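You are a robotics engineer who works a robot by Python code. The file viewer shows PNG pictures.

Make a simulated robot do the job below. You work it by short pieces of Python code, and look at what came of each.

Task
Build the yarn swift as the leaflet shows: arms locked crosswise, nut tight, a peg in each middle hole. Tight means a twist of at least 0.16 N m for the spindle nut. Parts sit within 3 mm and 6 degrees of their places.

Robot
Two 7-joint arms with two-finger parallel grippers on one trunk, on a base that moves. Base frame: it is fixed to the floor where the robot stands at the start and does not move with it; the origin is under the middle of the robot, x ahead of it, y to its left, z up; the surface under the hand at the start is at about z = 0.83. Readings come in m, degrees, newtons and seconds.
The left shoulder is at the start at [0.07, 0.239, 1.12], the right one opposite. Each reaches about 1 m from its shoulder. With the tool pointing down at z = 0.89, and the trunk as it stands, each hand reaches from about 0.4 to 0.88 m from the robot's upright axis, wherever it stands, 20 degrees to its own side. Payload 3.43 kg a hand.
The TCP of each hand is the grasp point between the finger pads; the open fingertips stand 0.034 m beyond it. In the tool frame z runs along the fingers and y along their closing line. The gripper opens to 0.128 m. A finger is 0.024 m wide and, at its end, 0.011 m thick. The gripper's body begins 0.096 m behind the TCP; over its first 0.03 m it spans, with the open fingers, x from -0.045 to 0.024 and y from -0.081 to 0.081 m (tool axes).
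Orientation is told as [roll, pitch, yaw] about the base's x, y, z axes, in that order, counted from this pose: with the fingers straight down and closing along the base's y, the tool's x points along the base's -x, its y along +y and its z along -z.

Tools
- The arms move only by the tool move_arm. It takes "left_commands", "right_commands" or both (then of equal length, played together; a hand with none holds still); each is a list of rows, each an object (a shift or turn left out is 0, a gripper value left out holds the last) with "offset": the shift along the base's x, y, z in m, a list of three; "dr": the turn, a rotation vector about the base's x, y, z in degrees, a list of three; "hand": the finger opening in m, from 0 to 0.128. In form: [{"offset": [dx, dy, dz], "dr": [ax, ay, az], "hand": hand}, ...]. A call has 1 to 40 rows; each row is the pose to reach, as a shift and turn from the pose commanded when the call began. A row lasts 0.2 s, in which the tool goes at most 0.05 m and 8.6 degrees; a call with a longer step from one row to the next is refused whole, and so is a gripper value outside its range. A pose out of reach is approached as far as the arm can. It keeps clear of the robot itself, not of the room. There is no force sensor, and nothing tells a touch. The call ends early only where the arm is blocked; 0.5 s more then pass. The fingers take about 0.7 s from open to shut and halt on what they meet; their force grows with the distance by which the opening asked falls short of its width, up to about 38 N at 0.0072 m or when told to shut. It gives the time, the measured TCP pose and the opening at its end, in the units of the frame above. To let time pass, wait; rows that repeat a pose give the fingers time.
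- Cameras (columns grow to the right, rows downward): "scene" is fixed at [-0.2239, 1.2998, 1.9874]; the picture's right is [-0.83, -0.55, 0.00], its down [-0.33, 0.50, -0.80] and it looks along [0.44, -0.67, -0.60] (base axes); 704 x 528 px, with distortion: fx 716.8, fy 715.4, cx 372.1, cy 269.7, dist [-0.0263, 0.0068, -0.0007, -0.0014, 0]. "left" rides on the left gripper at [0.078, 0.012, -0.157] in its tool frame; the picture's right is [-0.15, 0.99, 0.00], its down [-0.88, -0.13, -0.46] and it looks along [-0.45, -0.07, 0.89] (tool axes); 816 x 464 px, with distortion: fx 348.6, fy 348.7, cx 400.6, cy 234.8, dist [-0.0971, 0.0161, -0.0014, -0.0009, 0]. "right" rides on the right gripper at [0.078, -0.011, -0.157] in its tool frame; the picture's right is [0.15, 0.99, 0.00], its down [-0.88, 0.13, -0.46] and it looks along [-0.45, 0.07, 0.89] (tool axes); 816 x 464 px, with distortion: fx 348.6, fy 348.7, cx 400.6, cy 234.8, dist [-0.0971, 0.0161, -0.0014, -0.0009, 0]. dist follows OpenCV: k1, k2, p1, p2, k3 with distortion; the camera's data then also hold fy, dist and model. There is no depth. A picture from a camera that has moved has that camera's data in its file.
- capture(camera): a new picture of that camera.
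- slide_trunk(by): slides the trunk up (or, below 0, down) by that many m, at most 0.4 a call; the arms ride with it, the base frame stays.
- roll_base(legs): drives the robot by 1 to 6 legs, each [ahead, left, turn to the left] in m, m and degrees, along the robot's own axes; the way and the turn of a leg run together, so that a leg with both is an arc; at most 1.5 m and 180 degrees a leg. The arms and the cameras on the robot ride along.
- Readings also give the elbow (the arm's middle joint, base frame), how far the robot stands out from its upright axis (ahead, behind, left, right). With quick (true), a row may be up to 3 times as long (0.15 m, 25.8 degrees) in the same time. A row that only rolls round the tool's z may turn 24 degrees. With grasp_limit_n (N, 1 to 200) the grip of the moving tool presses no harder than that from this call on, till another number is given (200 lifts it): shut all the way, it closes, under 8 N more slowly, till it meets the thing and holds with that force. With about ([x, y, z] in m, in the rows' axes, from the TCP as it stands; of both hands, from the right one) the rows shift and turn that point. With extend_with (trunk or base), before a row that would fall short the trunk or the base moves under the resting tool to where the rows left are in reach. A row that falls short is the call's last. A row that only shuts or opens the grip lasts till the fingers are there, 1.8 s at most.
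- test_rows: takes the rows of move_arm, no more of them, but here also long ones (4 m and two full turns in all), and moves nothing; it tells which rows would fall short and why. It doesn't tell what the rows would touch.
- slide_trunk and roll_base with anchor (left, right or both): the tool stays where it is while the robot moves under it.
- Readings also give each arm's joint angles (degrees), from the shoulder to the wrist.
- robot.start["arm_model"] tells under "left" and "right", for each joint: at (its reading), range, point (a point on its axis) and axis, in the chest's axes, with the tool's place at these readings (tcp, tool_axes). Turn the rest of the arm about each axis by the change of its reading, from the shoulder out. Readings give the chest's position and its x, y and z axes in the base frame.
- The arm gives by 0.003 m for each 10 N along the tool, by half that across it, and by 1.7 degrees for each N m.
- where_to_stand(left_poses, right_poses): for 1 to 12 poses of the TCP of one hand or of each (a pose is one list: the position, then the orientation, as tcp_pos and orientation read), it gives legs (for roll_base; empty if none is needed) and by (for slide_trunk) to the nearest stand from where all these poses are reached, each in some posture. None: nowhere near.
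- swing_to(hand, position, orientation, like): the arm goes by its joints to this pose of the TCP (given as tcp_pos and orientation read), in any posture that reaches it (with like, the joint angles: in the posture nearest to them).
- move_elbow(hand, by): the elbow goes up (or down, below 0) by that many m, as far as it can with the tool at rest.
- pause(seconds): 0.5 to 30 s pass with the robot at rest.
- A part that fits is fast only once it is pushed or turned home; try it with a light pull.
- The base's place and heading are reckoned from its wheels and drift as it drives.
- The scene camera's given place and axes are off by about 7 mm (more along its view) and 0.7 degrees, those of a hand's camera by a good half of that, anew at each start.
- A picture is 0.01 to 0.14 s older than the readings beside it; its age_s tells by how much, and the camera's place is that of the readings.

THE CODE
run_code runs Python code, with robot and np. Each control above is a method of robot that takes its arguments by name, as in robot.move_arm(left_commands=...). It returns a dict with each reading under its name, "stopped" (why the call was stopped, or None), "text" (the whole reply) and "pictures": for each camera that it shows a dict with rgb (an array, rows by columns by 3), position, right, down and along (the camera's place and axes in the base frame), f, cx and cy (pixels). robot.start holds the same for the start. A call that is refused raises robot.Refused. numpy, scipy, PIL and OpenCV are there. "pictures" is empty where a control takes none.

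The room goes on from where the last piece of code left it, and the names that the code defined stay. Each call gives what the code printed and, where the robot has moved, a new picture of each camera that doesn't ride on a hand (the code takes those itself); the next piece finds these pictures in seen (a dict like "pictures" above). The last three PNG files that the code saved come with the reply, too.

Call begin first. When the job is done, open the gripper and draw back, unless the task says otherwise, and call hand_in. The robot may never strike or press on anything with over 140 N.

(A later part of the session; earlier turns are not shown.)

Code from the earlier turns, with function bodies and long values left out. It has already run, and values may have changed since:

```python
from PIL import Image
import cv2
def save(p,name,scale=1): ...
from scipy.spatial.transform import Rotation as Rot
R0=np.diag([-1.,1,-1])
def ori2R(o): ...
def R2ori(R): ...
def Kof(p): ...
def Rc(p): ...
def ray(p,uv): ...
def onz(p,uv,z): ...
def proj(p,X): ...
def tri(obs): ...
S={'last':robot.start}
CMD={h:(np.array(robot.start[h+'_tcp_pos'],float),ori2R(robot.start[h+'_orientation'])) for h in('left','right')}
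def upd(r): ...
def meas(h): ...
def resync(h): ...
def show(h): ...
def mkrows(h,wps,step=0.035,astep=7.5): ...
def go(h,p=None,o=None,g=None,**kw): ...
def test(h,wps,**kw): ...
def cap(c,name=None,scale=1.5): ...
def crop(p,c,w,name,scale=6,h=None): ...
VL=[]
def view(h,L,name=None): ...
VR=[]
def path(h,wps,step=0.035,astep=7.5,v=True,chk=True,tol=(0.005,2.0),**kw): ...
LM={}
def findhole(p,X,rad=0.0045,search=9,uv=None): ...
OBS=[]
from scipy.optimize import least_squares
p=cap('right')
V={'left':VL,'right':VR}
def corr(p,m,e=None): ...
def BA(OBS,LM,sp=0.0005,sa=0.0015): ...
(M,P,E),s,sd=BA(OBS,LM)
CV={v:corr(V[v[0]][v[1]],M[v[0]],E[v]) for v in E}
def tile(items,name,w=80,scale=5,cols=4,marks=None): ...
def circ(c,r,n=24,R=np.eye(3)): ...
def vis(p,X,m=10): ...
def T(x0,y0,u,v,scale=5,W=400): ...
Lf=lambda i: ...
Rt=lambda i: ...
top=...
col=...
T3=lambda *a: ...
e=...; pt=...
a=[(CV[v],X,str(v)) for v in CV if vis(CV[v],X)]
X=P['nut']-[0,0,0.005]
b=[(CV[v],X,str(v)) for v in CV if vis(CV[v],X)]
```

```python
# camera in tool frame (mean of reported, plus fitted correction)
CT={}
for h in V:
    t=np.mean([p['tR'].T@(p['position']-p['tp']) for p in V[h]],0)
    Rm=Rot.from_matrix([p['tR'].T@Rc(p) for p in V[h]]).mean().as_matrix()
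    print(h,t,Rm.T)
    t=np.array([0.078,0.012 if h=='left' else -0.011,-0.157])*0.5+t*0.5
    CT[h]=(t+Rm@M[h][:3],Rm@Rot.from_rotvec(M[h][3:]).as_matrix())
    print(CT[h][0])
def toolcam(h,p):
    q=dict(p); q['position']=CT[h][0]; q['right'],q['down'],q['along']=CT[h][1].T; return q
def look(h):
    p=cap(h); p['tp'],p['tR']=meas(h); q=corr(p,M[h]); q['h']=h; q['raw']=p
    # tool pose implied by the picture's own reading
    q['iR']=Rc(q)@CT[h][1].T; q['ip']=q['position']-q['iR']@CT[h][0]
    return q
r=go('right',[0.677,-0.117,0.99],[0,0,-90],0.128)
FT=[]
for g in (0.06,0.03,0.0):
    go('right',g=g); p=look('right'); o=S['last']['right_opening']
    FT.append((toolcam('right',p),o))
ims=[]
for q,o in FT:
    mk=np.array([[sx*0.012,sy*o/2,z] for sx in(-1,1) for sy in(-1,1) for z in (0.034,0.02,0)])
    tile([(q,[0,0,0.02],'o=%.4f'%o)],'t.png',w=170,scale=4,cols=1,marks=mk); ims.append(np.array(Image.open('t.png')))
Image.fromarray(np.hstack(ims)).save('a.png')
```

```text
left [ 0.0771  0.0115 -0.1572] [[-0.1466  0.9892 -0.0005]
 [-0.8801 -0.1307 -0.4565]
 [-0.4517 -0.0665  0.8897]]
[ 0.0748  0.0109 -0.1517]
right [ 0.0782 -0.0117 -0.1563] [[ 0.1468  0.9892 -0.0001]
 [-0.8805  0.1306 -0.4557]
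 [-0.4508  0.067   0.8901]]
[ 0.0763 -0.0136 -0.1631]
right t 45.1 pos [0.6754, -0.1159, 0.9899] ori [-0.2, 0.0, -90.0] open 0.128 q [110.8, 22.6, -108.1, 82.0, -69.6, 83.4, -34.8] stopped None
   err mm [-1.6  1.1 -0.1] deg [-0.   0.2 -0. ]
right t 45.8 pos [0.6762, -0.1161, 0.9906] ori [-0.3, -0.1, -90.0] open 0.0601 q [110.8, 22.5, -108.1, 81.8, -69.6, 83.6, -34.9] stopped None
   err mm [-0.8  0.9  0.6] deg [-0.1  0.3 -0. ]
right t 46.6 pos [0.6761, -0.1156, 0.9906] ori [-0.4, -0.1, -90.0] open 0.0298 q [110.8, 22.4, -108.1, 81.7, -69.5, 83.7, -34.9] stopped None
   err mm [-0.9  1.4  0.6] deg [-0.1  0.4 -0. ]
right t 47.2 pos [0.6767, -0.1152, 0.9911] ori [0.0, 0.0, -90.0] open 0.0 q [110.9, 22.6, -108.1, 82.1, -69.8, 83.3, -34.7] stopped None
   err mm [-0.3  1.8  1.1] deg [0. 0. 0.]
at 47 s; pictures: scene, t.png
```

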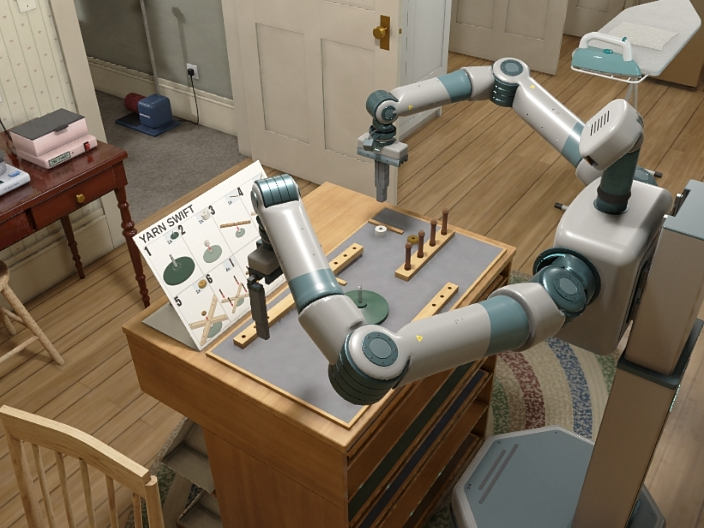

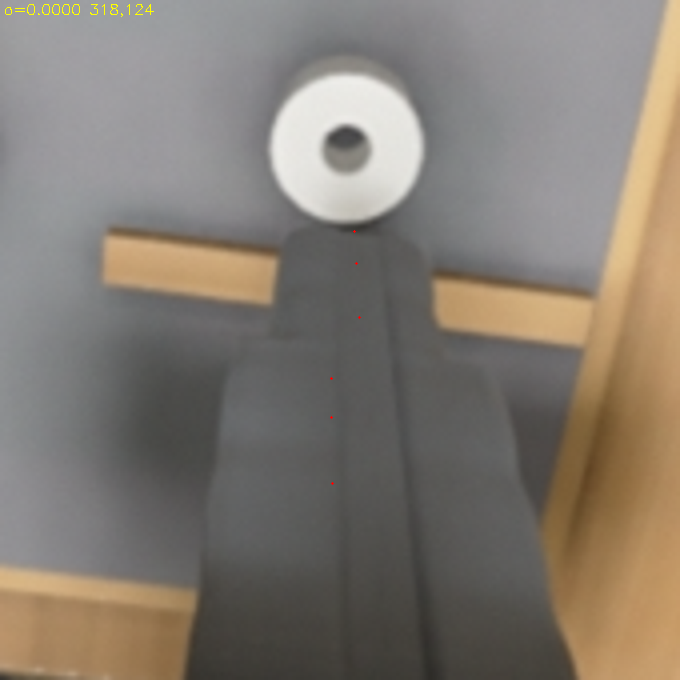

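View /workdir/runs/start0/a.png

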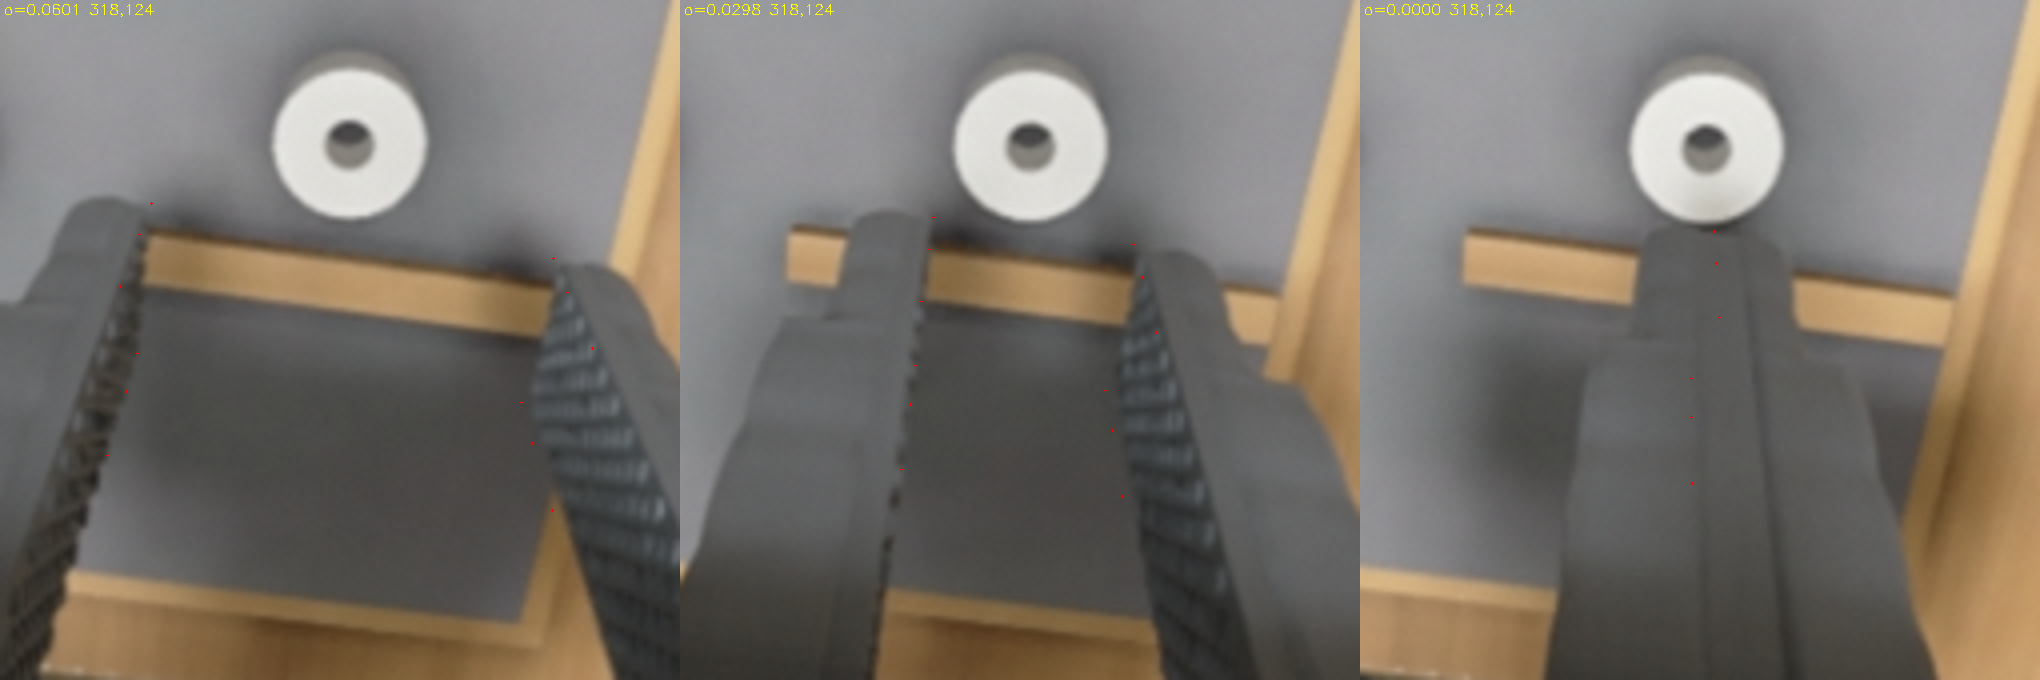

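```python
from scipy.ndimage import map_coordinates, gaussian_filter
def chan(p,mode):
    f=p['rgb'].astype(np.float32)
    if mode=='gray': return f.mean(2)
    if mode=='red': return f[...,0]
    if mode=='green': return (f[...,1]-f[...,0])/(f.sum(2)+30)*600
    if mode=='rb': return (f[...,0]-f[...,2])
    if mode=='rbn': return (f[...,0]-f[...,2])/(f.sum(2)+30)*400
def edges(p,pts,pts_out,mode='gray',sign=0,search=4,minc=3):
    g=gaussian_filter(chan(p,mode),0.6); u=proj(p,pts).reshape(-1,2); n=proj(p,pts_out).reshape(-1,2)-u; n/=np.linalg.norm(n,axis=1,keepdims=True)
    s=np.arange(-search-1,search+1.01,0.25); out=[]
    for i in range(len(u)):
        q=u[i]+s[:,None]*n[i]
        if q[:,0].min()<1 or q[:,1].min()<1 or q[:,0].max()>g.shape[1]-2 or q[:,1].max()>g.shape[0]-2: continue
        pr_=map_coordinates(g,[q[:,1],q[:,0]],order=1); d=pr_[4:]-pr_[:-4]; ss=s[2:-2]
        d=np.abs(d) if sign==0 else d*sign
        k=np.argmax(d)
        if d[k]<minc or k<2 or k>len(d)-3: continue
        w=np.clip(d[max(0,k-5):k+6]-0.6*d[k],0,None); out.append((i,u[i]+n[i]*(w@ss[max(0,k-5):k+6]/w.sum())))
    return out
def fitcirc(p,c,r,mode='gray',sign=0,search=4,free_r=True,n=72,ang=None,it=3,minc=3):
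    c=np.array(c,float)
    for k in range(it):
        t=np.linspace(0,2*np.pi,n,endpoint=False) if ang is None else np.radians(np.linspace(ang[0],ang[1],n))
        d=np.c_[np.cos(t),np.sin(t),0*t]
        e=edges(p,c+r*d,c+r*1.05*d,mode,sign,search if k==0 else min(search,2.5),minc)
        if len(e)<8: return None
        X=onz(p,[x[1] for x in e],c[2])[:,:2]
        f=lambda x:np.linalg.norm(X-x[:2],axis=1)-(x[2] if free_r else r)
        s=least_squares(f,np.r_[c[:2],r],loss='cauchy',f_scale=0.0002,x_scale=0.001)
        c[:2]=s.x[:2]; r=s.x[2] if free_r else r
    return c,r,int((np.abs(s.fun)<0.0005).sum()),np.median(np.abs(s.fun))
def pc(n,f): print(n,None if f is None else ('c',f[0],'r %.2f'%(f[1]*1000),'n',f[2],'med %.2f'%(f[3]*1000)))
for v in CV:
    if vis(CV[v],top):
        pc(str(v)+' collar',fitcirc(CV[v],col,0.019,'red',-1))
        pc('    rim',fitcirc(CV[v],[0.5384,0.1916,0.852],0.075,'green',-1,search=8))
go('right',g=0.058)
p=look('right'); f=fitcirc(p,P['sp'],0.016,'gray',-1); pc('spacer',f); print(p['ip'])
```

```text
('left', 0) collar ('c', array([0.5386, 0.1915, 0.871 ]), 'r 17.05', 'n', 72, 'med 0.05')
    rim ('c', array([0.5387, 0.1915, 0.852 ]), 'r 69.77', 'n', 50, 'med 0.09')
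('left', 1) collar ('c', array([0.5387, 0.1916, 0.871 ]), 'r 17.02', 'n', 72, 'med 0.10')
    rim ('c', array([0.5388, 0.1916, 0.852 ]), 'r 69.76', 'n', 72, 'med 0.05')
('left', 2) collar ('c', array([0.5384, 0.1916, 0.871 ]), 'r 16.99', 'n', 60, 'med 0.12')
    rim ('c', array([0.5384, 0.1917, 0.852 ]), 'r 69.72', 'n', 69, 'med 0.09')
('left', 3) collar ('c', array([0.539, 0.191, 0.871]), 'r 16.97', 'n', 65, 'med 0.08')
    rim ('c', array([0.5389, 0.1912, 0.852 ]), 'r 69.87', 'n', 66, 'med 0.11')
('left', 4) collar ('c', array([0.5383, 0.1916, 0.871 ]), 'r 17.05', 'n', 71, 'med 0.10')
    rim ('c', array([0.5383, 0.1916, 0.852 ]), 'r 69.83', 'n', 66, 'med 0.09')
('left', 6) collar ('c', array([0.5387, 0.1915, 0.871 ]), 'r 17.04', 'n', 72, 'med 0.10')
    rim ('c', array([0.5387, 0.1915, 0.852 ]), 'r 69.78', 'n', 49, 'med 0.08')
('left', 7) collar ('c', array([0.5389, 0.1916, 0.871 ]), 'r 17.03', 'n', 72, 'med 0.11')
    rim ('c', array([0.5386, 0.1915, 0.852 ]), 'r 69.64', 'n', 69, 'med 0.12')
('left', 8) collar ('c', array([0.5389, 0.1916, 0.871 ]), 'r 17.02', 'n', 72, 'med 0.10')
    rim ('c', array([0.5389, 0.1916, 0.852 ]), 'r 69.70', 'n', 55, 'med 0.08')
('right', 0) collar ('c', array([0.5389, 0.1921, 0.871 ]), 'r 17.05', 'n', 57, 'med 0.11')
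    rim ('c', array([0.5386, 0.1927, 0.852 ]), 'r 69.51', 'n', 42, 'med 0.17')
('right', 1) collar ('c', array([0.5386, 0.1921, 0.871 ]), 'r 16.97', 'n', 41, 'med 0.09')
    rim ('c', array([0.5386, 0.1909, 0.852 ]), 'r 69.94', 'n', 49, 'med 0.32')
('right', 2) collar ('c', array([0.5387, 0.192 , 0.871 ]), 'r 17.01', 'n', 65, 'med 0.11')
    rim ('c', array([0.5387, 0.1912, 0.852 ]), 'r 69.88', 'n', 62, 'med 0.20')
('right', 3) collar ('c', array([0.5383, 0.1916, 0.871 ]), 'r 17.04', 'n', 70, 'med 0.12')
    rim ('c', array([0.5384, 0.1913, 0.852 ]), 'r 69.64', 'n', 68, 'med 0.10')
('right', 4) collar ('c', array([0.5388, 0.1915, 0.871 ]), 'r 16.98', 'n', 67, 'med 0.09')
    rim ('c', array([0.5384, 0.1914, 0.852 ]), 'r 69.66', 'n', 59, 'med 0.11')
('right', 6) collar ('c', array([0.5388, 0.1919, 0.871 ]), 'r 17.05', 'n', 66, 'med 0.08')
    rim ('c', array([0.5385, 0.1914, 0.852 ]), 'r 69.91', 'n', 46, 'med 0.12')
right t 48.3 pos [0.6766, -0.1156, 0.9906] ori [-0.1, -0.1, -90.0] open 0.0581 q [110.8, 22.6, -108.1, 82.1, -69.7, 83.4, -34.7] stopped None
   err mm [-0.4  1.4  0.6] deg [-0.1  0.1 -0. ]
spacer ('c', array([ 0.6779, -0.1177,  0.8623]), 'r 16.19', 'n', 72, 'med 0.05')
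[ 0.6754 -0.1168  0.9909]
at 48 s; pictures: scene
```

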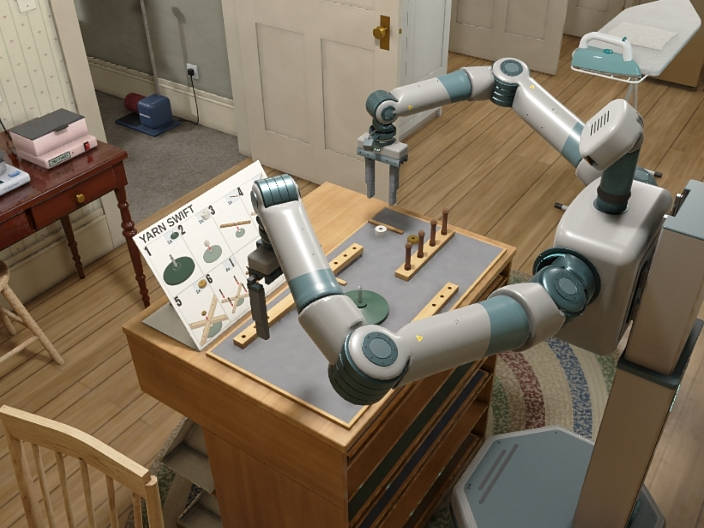

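```python
SPX=np.array([0.5386,0.1916])
def rel(h,d,**kw): return go(h,CMD[h][0]+np.array(d,float),**kw)
go('right',[0.678,-0.118,0.905])
p=look('right'); f=fitcirc(p,P['sp'],0.016,'gray',-1); pc('spacer',f); d=f[0]-p['ip']; print(d)
rel('right',[d[0],d[1],-0.0245],step=0.012)
p=look('right'); f=fitcirc(p,P['sp'],0.016,'gray',-1); pc('spacer',f); d=f[0]-p['ip']; print(d)
save(p,'a.png',1.5)
```

```text
right t 49.4 pos [0.6746, -0.118, 0.906] ori [-0.1, -0.1, -90.0] open 0.0581 q [104.4, 23.2, -110.2, 84.7, -75.4, 77.1, -32.4] stopped None
   err mm [-3.4  0.   1. ] deg [-0.1  0.1 -0. ]
spacer ('c', array([ 0.6795, -0.1179,  0.8623]), 'r 15.99', 'n', 72, 'med 0.04')
[ 0.0037  0.0015 -0.0418]
right t 50.4 pos [0.679, -0.1154, 0.8811] ori [-0.1, -0.1, -90.0] open 0.0581 q [102.8, 22.4, -111.8, 83.6, -76.1, 74.8, -32.9] stopped None
   err mm [-2.7  1.1  0.6] deg [-0.1  0.1 -0. ]
spacer ('c', array([ 0.6792, -0.117 ,  0.8623]), 'r 16.09', 'n', 72, 'med 0.03')
[-0.0008 -0.0008 -0.0179]
at 50 s; pictures: scene, a.png
```

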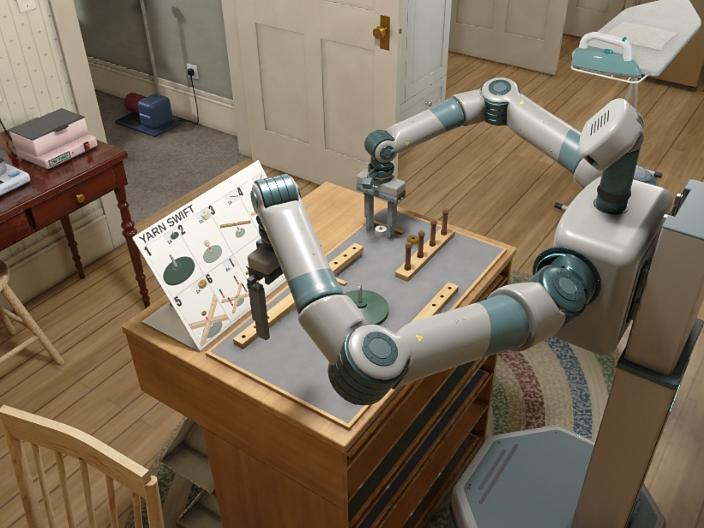

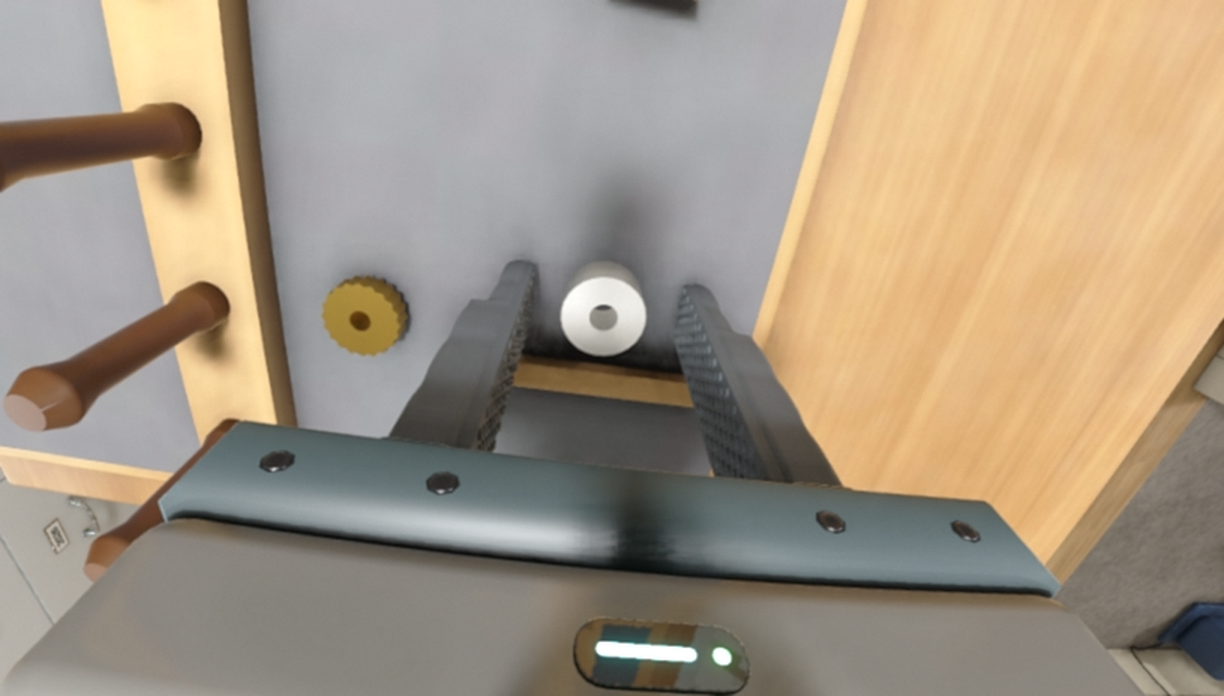

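```python
rel('right',[-0.0008,-0.0008,0])
go('right',g=0.0,grasp_limit_n=25)
def held(p,c,r,mode='gray',sign=-1,**kw):
    # circle on a held thing, in a frame = tool frame flipped (z up, x=-tool x, y=tool y)
    h=p['h']; q=dict(p); q['position']=R0@CT[h][0]; q['right'],q['down'],q['along']=(R0@CT[h][1]).T
    return fitcirc(q,c,r,mode,sign,**kw),q
p=look('right'); f,q=held(p,[0,0,-0.018],0.016); pc('in hand',f)
rel('right',[0,0,0.12])
p=look('right'); f,q=held(p,[0,0,-0.018],0.016); pc('in hand',f)
go('right',[0.5386,0.1916-0.0,1.0],[0,0,-30])
p=look('right'); f,q=held(p,[0,0,-0.018],0.016); pc('in hand',f)
save(p,'a.png',1.5)
```

```text
right t 51.2 pos [0.6787, -0.1176, 0.8809] ori [-0.1, -0.1, -90.0] open 0.0581 q [102.8, 22.6, -111.8, 83.8, -76.2, 74.8, -32.8] stopped None
   err mm [-2.2 -0.3  0.4] deg [-0.1  0.1 -0. ]
right t 52.9 pos [0.6792, -0.1174, 0.8813] ori [-0.2, -0.3, -90.0] open 0.0287 q [102.8, 22.3, -111.8, 83.4, -76.0, 75.2, -33.0] stopped None
   err mm [-1.7 -0.1  0.8] deg [-0.3  0.2 -0. ]
in hand ('c', array([-0.    ,  0.0004, -0.018 ]), 'r 16.04', 'n', 55, 'med 0.06')
right t 54.2 pos [0.6781, -0.1167, 1.0007] ori [-0.2, -0.3, -90.0] open 0.0287 q [111.6, 22.3, -107.9, 80.9, -68.9, 84.6, -35.6] stopped None
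   err mm [-2.8  0.6  0.2] deg [-0.3  0.2 -0. ]
in hand ('c', array([-0.0001,  0.0004, -0.018 ]), 'r 15.96', 'n', 55, 'med 0.06')
right t 56.8 pos [0.5367, 0.1896, 1.0004] ori [0.0, 0.2, -29.8] open 0.0287 q [109.0, -8.3, -96.4, 77.4, -69.6, 85.2, -66.5] stopped None
   err mm [-1.9 -2.   0.4] deg [0.1  0.17 0.2 ]
in hand ('c', array([-0.0002, -0.    , -0.018 ]), 'r 15.81', 'n', 7, 'med 0.70')
at 57 s; pictures: scene, a.png
```

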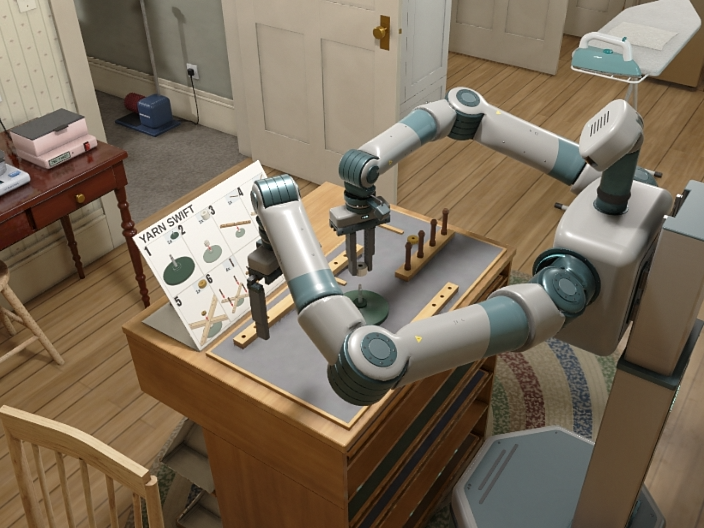

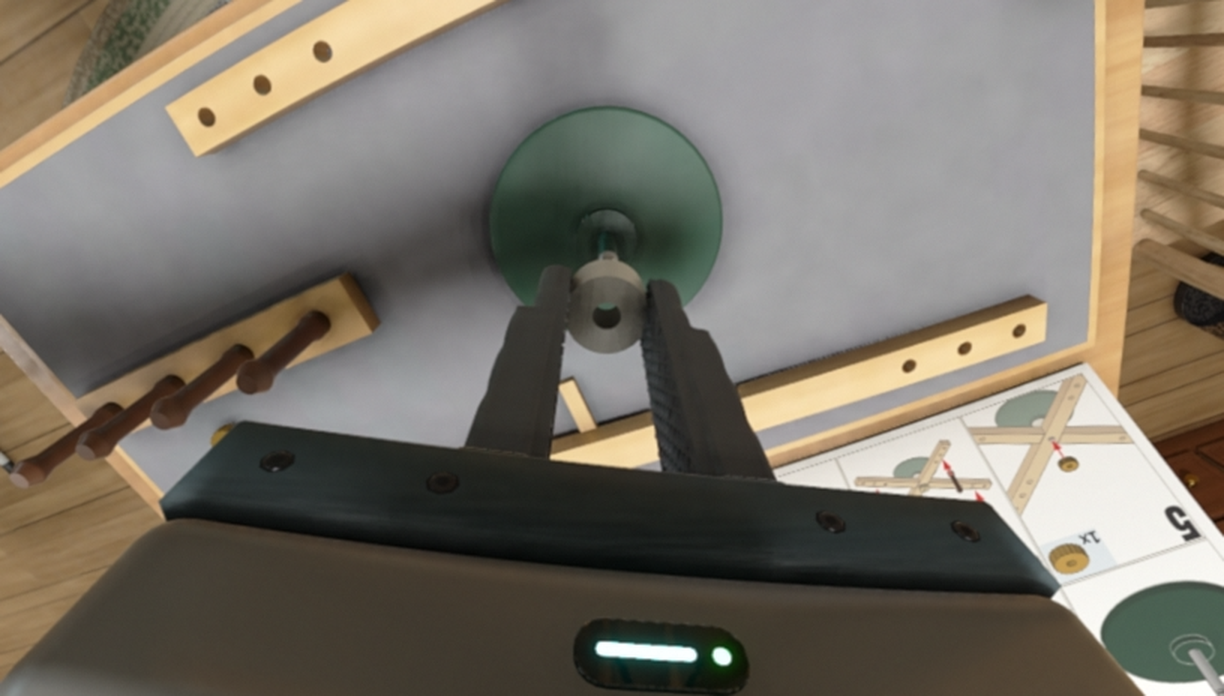

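```python
KN={n:P[n].copy() for n in P if n[0] in 'AB'}
def recam(p,e):
    q=dict(p); Re=Rot.from_rotvec(e[3:]).as_matrix(); q['position']=p['ip']+Re@(p['position']-p['ip'])+e[:3]
    q['right'],q['down'],q['along']=(Re@Rc(p)).T; q['ip']=p['ip']+e[:3]; q['iR']=Re@p['iR']; return q
def localize(p,KN,v=True):
    ob=[]
    for n,X in KN.items():
        if not vis(p,X,5): continue
        b=findhole(p,X,search=5)
        if b: ob.append((n,X,b[1]))
    if len(ob)<2: print('few landmarks',len(ob)); return p
    f=lambda e:np.r_[(proj(recam(p,e),[o[1] for o in ob]).reshape(-1,2)-[o[2] for o in ob]).ravel()/0.2,e[:3]/0.0012,e[3:]/0.0017]
    s=least_squares(f,np.zeros(6),x_scale=0.001,loss='soft_l1',f_scale=2)
    if v: print('  loc',[o[0] for o in ob],'dp',np.round(s.x[:3]*1000,2),'dr',np.round(np.degrees(s.x[3:]),2),'rms %.2f'%(np.sqrt(np.mean(s.fun[:-6]**2))*.2))
    return recam(p,s.x)
SPH=np.array([0,0.0004,-0.038]) # spacer bottom in flipped tool frame
def W(p,x): return p['ip']+p['iR']@R0@np.array(x)
def chk_sp():
    p=localize(look('right'),KN); b=W(p,SPH)
    pc('  collar',fitcirc(p,col,0.017,'red',-1,free_r=False,minc=1)); pc('  rim',fitcirc(p,[*SPX,0.852],0.0698,'green',-1,free_r=False))
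    print('  bottom',b,'err mm',np.round((SPX-b[:2])*1000,2),'ori',R2ori(p['iR'])); return p,SPX-b[:2]
p,d=chk_sp()
rel('right',[d[0],d[1],-0.030],step=0.015)
p,d=chk_sp()
tile([(p,W(p,SPH),'')],'a.png',w=200,scale=4,cols=1,marks=np.r_[circ(col,0.017),circ(W(p,SPH),0.016),circ(W(p,SPH+[0,0,0.02]),0.016),circ(W(p,SPH+[0,0,0.02]),0.0054)])
```

```text
loc ['A0', 'A1', 'A2', 'B4', 'B5', 'B6'] dp [ 0.05  0.46 -1.18] dr [ 0.02 -0.01 -0.03] rms 0.04
  collar ('c', array([0.5388, 0.1913, 0.871 ]), 'r 17.00', 'n', 35, 'med 0.13')
  rim ('c', array([0.5386, 0.1914, 0.852 ]), 'r 69.80', 'n', 54, 'med 0.08')
  bottom [0.5383 0.1899 0.9615] err mm [0.25 1.71] ori [ -0.0216   0.2201 -29.7513]
right t 57.8 pos [0.5368, 0.193, 0.9698] ori [0.0, 0.2, -29.8] open 0.0287 q [106.8, -8.7, -97.9, 78.4, -71.5, 83.2, -65.4] stopped None
   err mm [-2.1 -0.3 -0.2] deg [0.1  0.17 0.2 ]
  loc ['A0', 'A1', 'A2', 'B4', 'B5', 'B6'] dp [-0.78  1.22  0.46] dr [ 0.03 -0.    0.04] rms 0.04
  collar ('c', array([0.539 , 0.1914, 0.871 ]), 'r 17.00', 'n', 31, 'med 0.39')
  rim ('c', array([0.5387, 0.1913, 0.852 ]), 'r 69.80', 'n', 58, 'med 0.09')
  bottom [0.5371 0.1928 0.9322] err mm [ 1.51 -1.15] ori [ -0.0058   0.1365 -29.744 ]
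at 58 s; pictures: scene, a.png
```

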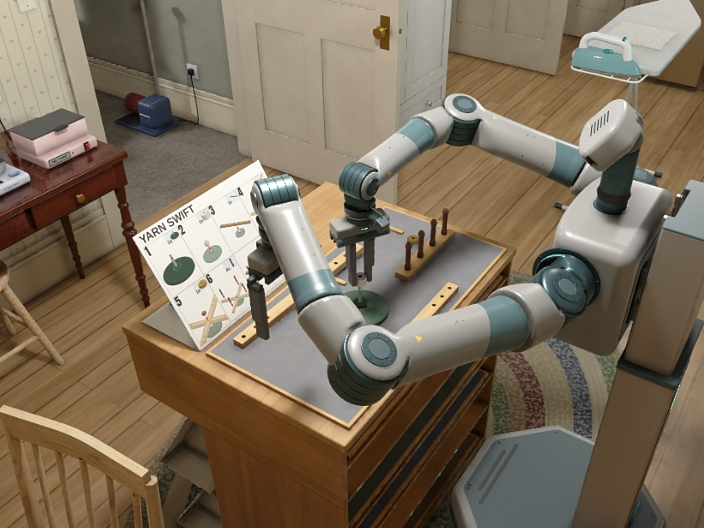

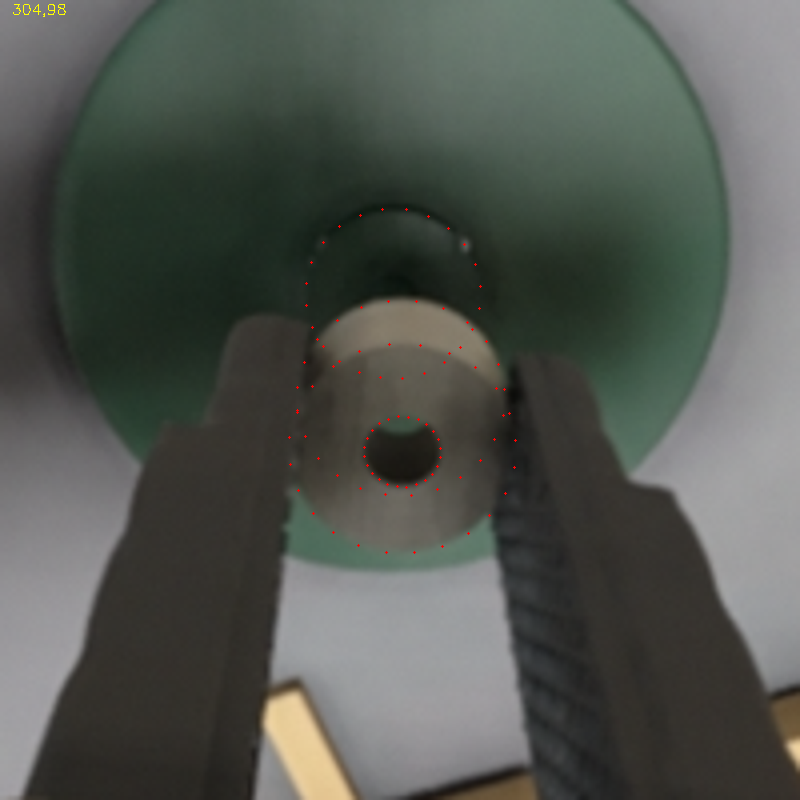

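```python
rel('right',[d[0],d[1],-0.003],v=False); p,d=chk_sp()
rel('right',[0.8*d[0],0.8*d[1],-0.002],v=False); p,d=chk_sp()
if np.linalg.norm(d)<0.0009:
    rel('right',[0.5*d[0],0.5*d[1],-0.005]); p,d=chk_sp()
tile([(p,W(p,SPH),'')],'a.png',w=200,scale=4,cols=1,marks=np.r_[circ(col,0.017),circ(W(p,SPH),0.016),circ(W(p,SPH+[0,0,0.02]),0.016),circ(W(p,SPH+[0,0,0.02]),0.0054)])
```

```text
loc ['A0', 'A1', 'A2', 'B4', 'B5', 'B6'] dp [0.33 0.64 0.23] dr [-0.   -0.01  0.02] rms 0.02
  collar ('c', array([0.5389, 0.1912, 0.871 ]), 'r 17.00', 'n', 29, 'med 0.36')
  rim ('c', array([0.5386, 0.1913, 0.852 ]), 'r 69.80', 'n', 57, 'med 0.10')
  bottom [0.5395 0.1918 0.9298] err mm [-0.92 -0.17] ori [  0.0211   0.3077 -29.8142]
  loc ['A0', 'A1', 'A2', 'B4', 'B5', 'B6'] dp [0.14 1.39 0.24] dr [ 0.   -0.01  0.01] rms 0.04
  collar ('c', array([0.5388, 0.1913, 0.871 ]), 'r 17.00', 'n', 32, 'med 0.26')
  rim ('c', array([0.5386, 0.1912, 0.852 ]), 'r 69.80', 'n', 59, 'med 0.08')
  bottom [0.5388 0.1917 0.9275] err mm [-0.21 -0.13] ori [  0.0337   0.1536 -29.7841]
right t 59.5 pos [0.5389, 0.1911, 0.9602] ori [0.0, 0.3, -29.8] open 0.0287 q [106.0, -8.7, -98.5, 78.4, -72.1, 82.6, -65.4] stopped None
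   err mm [-0.6 -0.9  0.2] deg [0.15 0.26 0.2 ]
  loc ['A0', 'A1', 'A2', 'B4', 'B5', 'B6'] dp [-0.5   0.17  0.24] dr [ 0.02 -0.01 -0.04] rms 0.03
  collar ('c', array([0.539 , 0.1916, 0.871 ]), 'r 17.00', 'n', 26, 'med 0.41')
  rim ('c', array([0.5387, 0.1913, 0.852 ]), 'r 69.80', 'n', 57, 'med 0.10')
  bottom [0.5389 0.1922 0.9223] err mm [-0.32 -0.63] ori [  0.0018   0.2249 -29.8083]
at 59 s; pictures: scene, a.png
```

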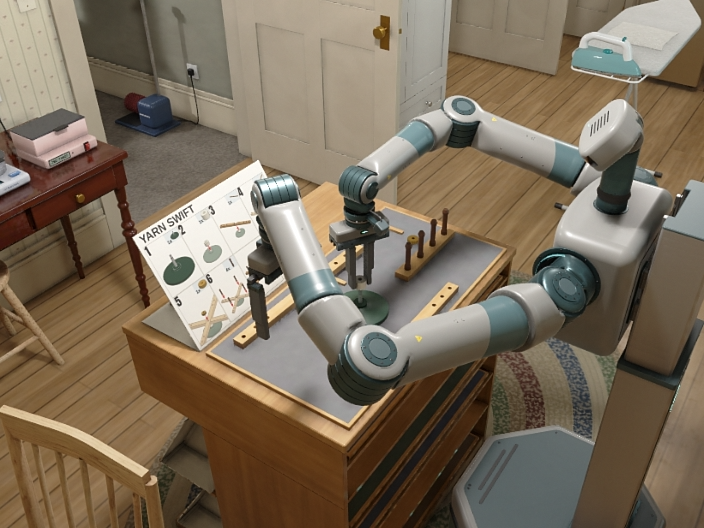

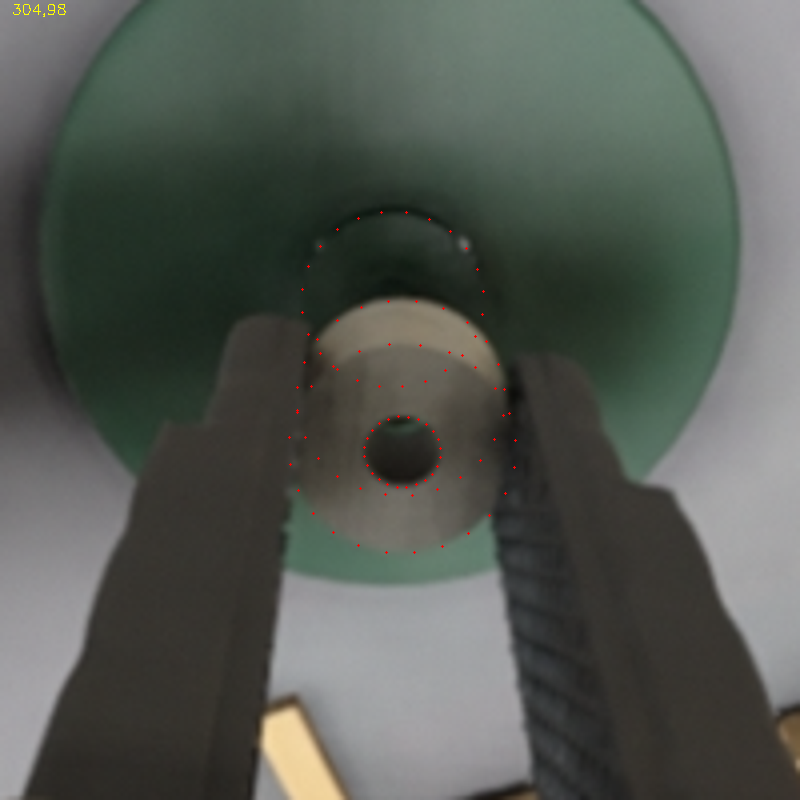

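```python
for dz in (0.005,0.005,0.004,0.004):
    z0=W(p,SPH)[2]
    rel('right',[0.6*d[0],0.6*d[1],-dz],v=False,step=0.003); p,d=chk_sp()
    if z0-W(p,SPH)[2]<dz-0.0015: print('lagging'); break
tile([(p,W(p,SPH),'')],'a.png',w=200,scale=4,cols=1,marks=np.r_[circ(W(p,SPH),0.016),circ(W(p,SPH+[0,0,0.02]),0.016),circ(top,0.003)])
```

```text
loc ['A0', 'A1', 'A2', 'B4', 'B5', 'B6'] dp [-0.69 -0.87 -0.53] dr [-0.09  0.05  0.02] rms 0.04
  collar ('c', array([0.5389, 0.1914, 0.871 ]), 'r 17.00', 'n', 27, 'med 0.48')
  rim ('c', array([0.5386, 0.1912, 0.852 ]), 'r 69.80', 'n', 56, 'med 0.08')
  bottom [0.5382 0.1914 0.9178] err mm [0.38 0.21] ori [  0.0386   0.259  -29.8092]
  loc ['A0', 'A1', 'A2', 'B4', 'B5', 'B6'] dp [0.04 2.02 0.35] dr [ 0.02 -0.01  0.05] rms 0.03
  collar ('c', array([0.539 , 0.1915, 0.871 ]), 'r 17.00', 'n', 28, 'med 0.25')
  rim ('c', array([0.5387, 0.1913, 0.852 ]), 'r 69.80', 'n', 59, 'med 0.08')
  bottom [0.5388 0.1918 0.9127] err mm [-0.17 -0.23] ori [ -0.0198   0.2945 -29.8004]
  loc ['A0', 'A1', 'A2', 'B4', 'B5', 'B6'] dp [-0.12  0.46  0.55] dr [-0.   -0.    0.06] rms 0.03
  collar ('c', array([0.5389, 0.1913, 0.871 ]), 'r 17.00', 'n', 28, 'med 0.37')
  rim ('c', array([0.5387, 0.1914, 0.852 ]), 'r 69.80', 'n', 57, 'med 0.08')
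  bottom [0.5382 0.1915 0.9083] err mm [0.43 0.09] ori [  0.027    0.3026 -29.8352]
  loc ['A0', 'A1', 'A2', 'B4', 'B5', 'B6'] dp [-0.21  0.03 -0.4 ] dr [-0.03  0.02  0.13] rms 0.03
  collar ('c', array([0.5391, 0.1915, 0.871 ]), 'r 17.00', 'n', 25, 'med 0.41')
  rim ('c', array([0.5387, 0.1913, 0.852 ]), 'r 69.80', 'n', 59, 'med 0.07')
  bottom [0.539  0.1916 0.904 ] err mm [-0.4   0.03] ori [  0.0078   0.1982 -29.8063]
at 62 s; pictures: scene, a.png
```

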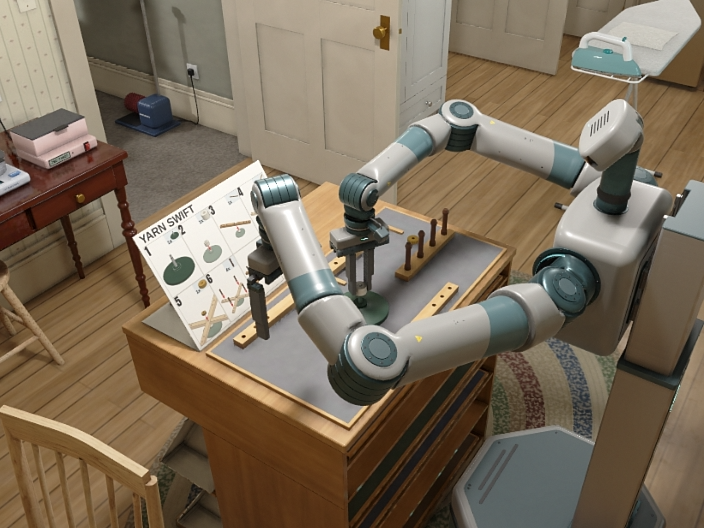

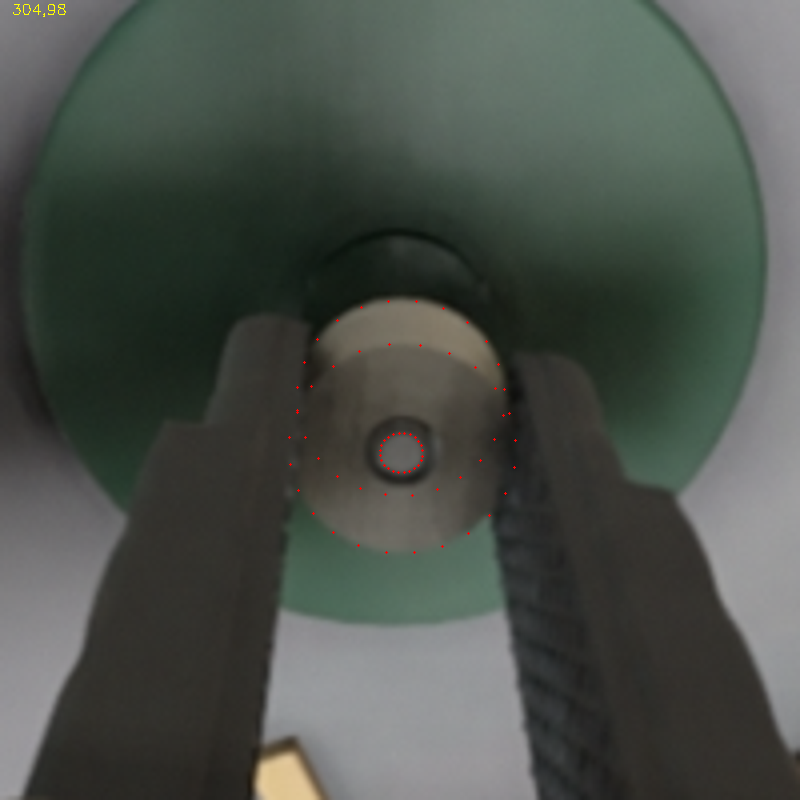

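```python
for dz in (0.011,0.011,0.008):
    z0=W(p,SPH)[2]
    rel('right',[0.6*d[0],0.6*d[1],-dz],v=False,step=0.004); p,d=chk_sp()
    if z0-W(p,SPH)[2]<dz-0.002: print('lagging'); raise SystemExit
rel('right',[0,0,0.8712-W(p,SPH)[2]]); p,d=chk_sp()
go('right',g=0.06)
rel('right',[0,0,0.09])
p=localize(look('right'),KN)
tile([(p,[*SPX,0.89],'')],'a.png',w=140,scale=5,cols=1,marks=np.r_[circ([*SPX,0.891],0.016),circ([*SPX,0.871],0.016),circ(top,0.003)])
```

```text
loc ['A0', 'A1', 'A2', 'B4', 'B5', 'B6'] dp [-0.8  -0.64 -1.5 ] dr [-0.01  0.02 -0.  ] rms 0.04
  collar ('c', array([0.5391, 0.1915, 0.871 ]), 'r 17.00', 'n', 20, 'med 0.52')
  rim ('c', array([0.5387, 0.1914, 0.852 ]), 'r 69.80', 'n', 56, 'med 0.08')
  bottom [0.539  0.192  0.8924] err mm [-0.43 -0.36] ori [ -0.034    0.3134 -29.8342]
  loc ['A0', 'A1', 'A2', 'B4', 'B5', 'B6'] dp [-0.65  0.85 -0.51] dr [ 0.03 -0.01  0.03] rms 0.03
  collar ('c', array([0.5417, 0.1897, 0.871 ]), 'r 17.00', 'n', 29, 'med 0.12')
  rim ('c', array([0.5386, 0.1912, 0.852 ]), 'r 69.80', 'n', 56, 'med 0.08')
  bottom [0.538  0.1911 0.8815] err mm [0.56 0.54] ori [ -0.1349  -0.1554 -29.7926]
  loc ['A0', 'A1', 'A2', 'B4', 'B5', 'B6'] dp [-0.79  0.23 -1.14] dr [-0.05  0.04  0.04] rms 0.04
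  collar ('c', array([0.5399, 0.19  , 0.871 ]), 'r 17.00', 'n', 29, 'med 0.21')
  rim ('c', array([0.5386, 0.1911, 0.852 ]), 'r 69.80', 'n', 56, 'med 0.09')
  bottom [0.5382 0.1908 0.8745] err mm [0.36 0.77] ori [ -0.0891  -0.2029 -29.7706]
right t 65.6 pos [0.5384, 0.1907, 0.911] ori [-0.1, -0.1, -29.9] open 0.0287 q [102.8, -9.1, -102.0, 79.8, -75.1, 78.8, -64.0] stopped None
   err mm [-1.1 -1.   2.3] deg [-0.14 -0.04  0.1 ]
  loc ['A0', 'A1', 'A2', 'B4', 'B5', 'B6'] dp [ 0.55 -0.08  0.03] dr [ 0.01 -0.01  0.03] rms 0.03
  collar ('c', array([0.5391, 0.1903, 0.871 ]), 'r 17.00', 'n', 29, 'med 0.20')
  rim ('c', array([0.5387, 0.1912, 0.852 ]), 'r 69.80', 'n', 58, 'med 0.07')
  bottom [0.5381 0.191  0.8723] err mm [0.51 0.56] ori [ -0.1012  -0.2274 -29.8109]
right t 66.3 pos [0.5373, 0.1921, 0.9099] ori [-0.2, -0.1, -29.9] open 0.0597 q [102.8, -9.2, -102.1, 79.8, -75.1, 78.7, -64.0] stopped None
   err mm [-2.2  0.4  1.2] deg [-0.22  0.01  0.1 ]
right t 67.4 pos [0.5382, 0.1905, 0.9985] ori [-0.2, -0.1, -29.9] open 0.0597 q [108.9, -8.6, -96.4, 77.3, -70.0, 85.5, -66.1] stopped None
   err mm [-1.3 -1.2 -0.2] deg [-0.22  0.01  0.1 ]
  loc ['A0', 'A1', 'A2', 'B4', 'B5', 'B6'] dp [-0.25  0.53  0.51] dr [-0.02  0.01  0.04] rms 0.05
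at 67 s; pictures: scene, a.png
```

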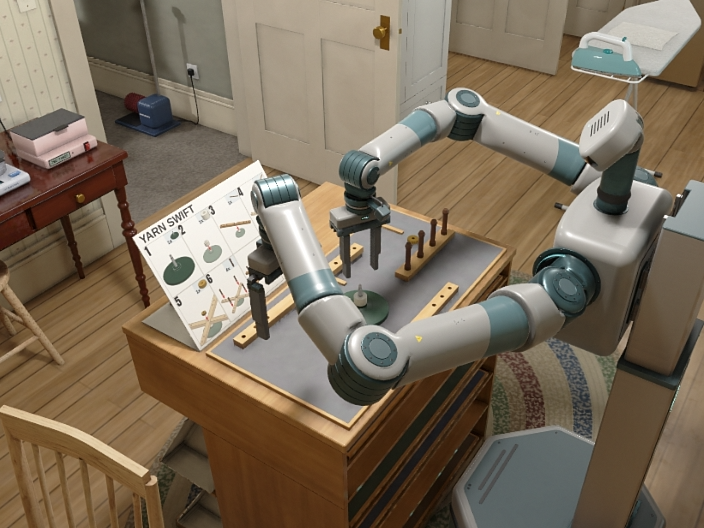

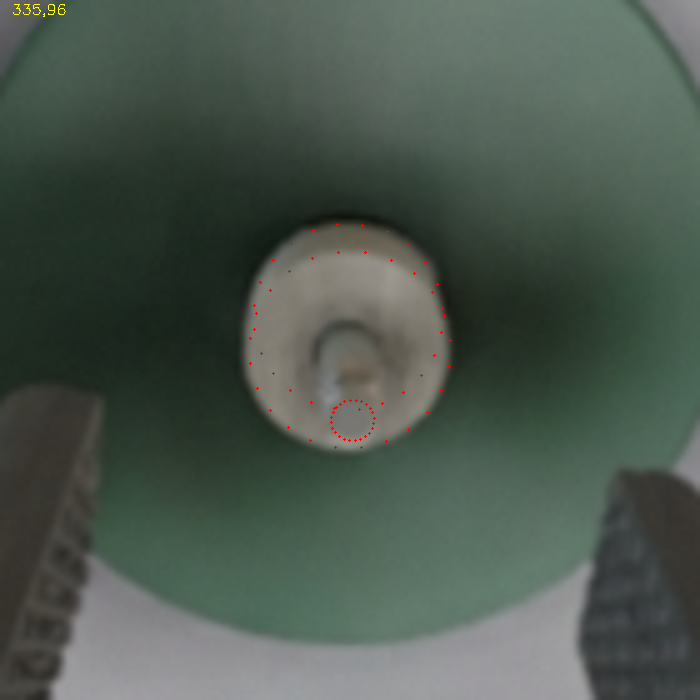

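```python
path('right',[([0.54,0.15,1.05],None),([0.56,-0.17,1.06],[0,0,-30])])
go('left',[0.42,0.22,1.03],[0,0,-90],0.05)
go('left',[0.391,0.19,0.95])
p=localize(look('left'),KN); pA=p; save(p,'a.png',1.5)
def ortho(p,c,ax,z,L,Wd,res=0.0001):
    # rectified picture on plane z; columns along ax, rows along -perp
    ax=np.array(ax,float)[:2]; ax/=np.linalg.norm(ax); pe=np.array([-ax[1],ax[0]])
    a=np.arange(-L/2,L/2+1e-9,res); b=np.arange(Wd/2,-Wd/2-1e-9,-res); A,B=np.meshgrid(a,b)
    X=np.c_[c[0]+A.ravel()*ax[0]+B.ravel()*pe[0],c[1]+A.ravel()*ax[1]+B.ravel()*pe[1],np.full(A.size,z)]
    Y=(X-p['position'])@Rc(p); x=Y[:,0]/Y[:,2]; y=Y[:,1]/Y[:,2]; k1,k2,p1_,p2_,k3=p['dist']; r2=x*x+y*y; s_=1+k1*r2+k2*r2*r2
    u=(x*s_+2*p1_*x*y+p2_*(r2+2*x*x))*p['f']+p['cx']; v=(y*s_+p1_*(r2+2*y*y)+2*p2_*x*y)*p['fy']+p['cy']
    im=cv2.remap(p['rgb'],u.reshape(A.shape).astype(np.float32),v.reshape(A.shape).astype(np.float32),cv2.INTER_CUBIC)
    for i,t in enumerate(a):
        if abs(t*100-round(t*100))<res*50: cv2.line(im,(i,0),(i,12),(255,0,0),1); cv2.putText(im,'%d'%round(t*1000),(i+2,24),0,0.4,(255,0,0),1)
    for i,t in enumerate(b):
        if abs(t*100-round(t*100))<res*50: cv2.line(im,(0,i),(12,i),(255,0,0),1); cv2.putText(im,'%d'%round(t*1000),(14,i+4),0,0.4,(255,0,0),1)
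    return im
save(np.vstack([ortho(pA,[0.3911,0.2195],[1,0],0.860,0.1,0.05),ortho(pA,[0.3911,0.2195],[1,0],0.850,0.1,0.05)]),'b.png')
save(np.vstack([ortho(Lf(6),[0.3911,0.2195],[1,0],0.850,0.1,0.04),ortho(Lf(3),[0.3911,0.2195],[1,0],0.850,0.1,0.04)]),'c.png')
```

```text
right t 70.4 pos [0.5576, -0.1681, 1.0604] ori [-0.1, 0.0, -29.9] open 0.0597 q [114.5, 36.8, -95.7, 105.7, -69.0, 93.4, -81.7] stopped None
   err mm [-2.4  1.9  0.4] deg [-0.09  0.05  0.1 ]
left t 73.3 pos [0.4179, 0.2199, 1.0284] ori [-0.2, 0.1, -90.0] open 0.0501 q [109.9, 50.3, -85.8, 132.8, 112.8, -95.6, -6.0] stopped None
   err mm [-2.1 -0.1 -1.6] deg [0.1 0.2 0. ]
left t 74.5 pos [0.3895, 0.1893, 0.951] ori [-0.2, 0.1, -89.9] open 0.0501 q [102.8, 46.3, -90.7, 141.2, 102.3, -88.6, 4.7] stopped None
   err mm [-1.5 -0.7  1. ] deg [0.1 0.2 0.1]
  loc ['A2', 'A3', 'B1', 'B2'] dp [-1.68 -0.38 -0.67] dr [ 0.    0.07 -0.05] rms 0.06
at 74 s; pictures: scene, a.png, b.png, c.png
```

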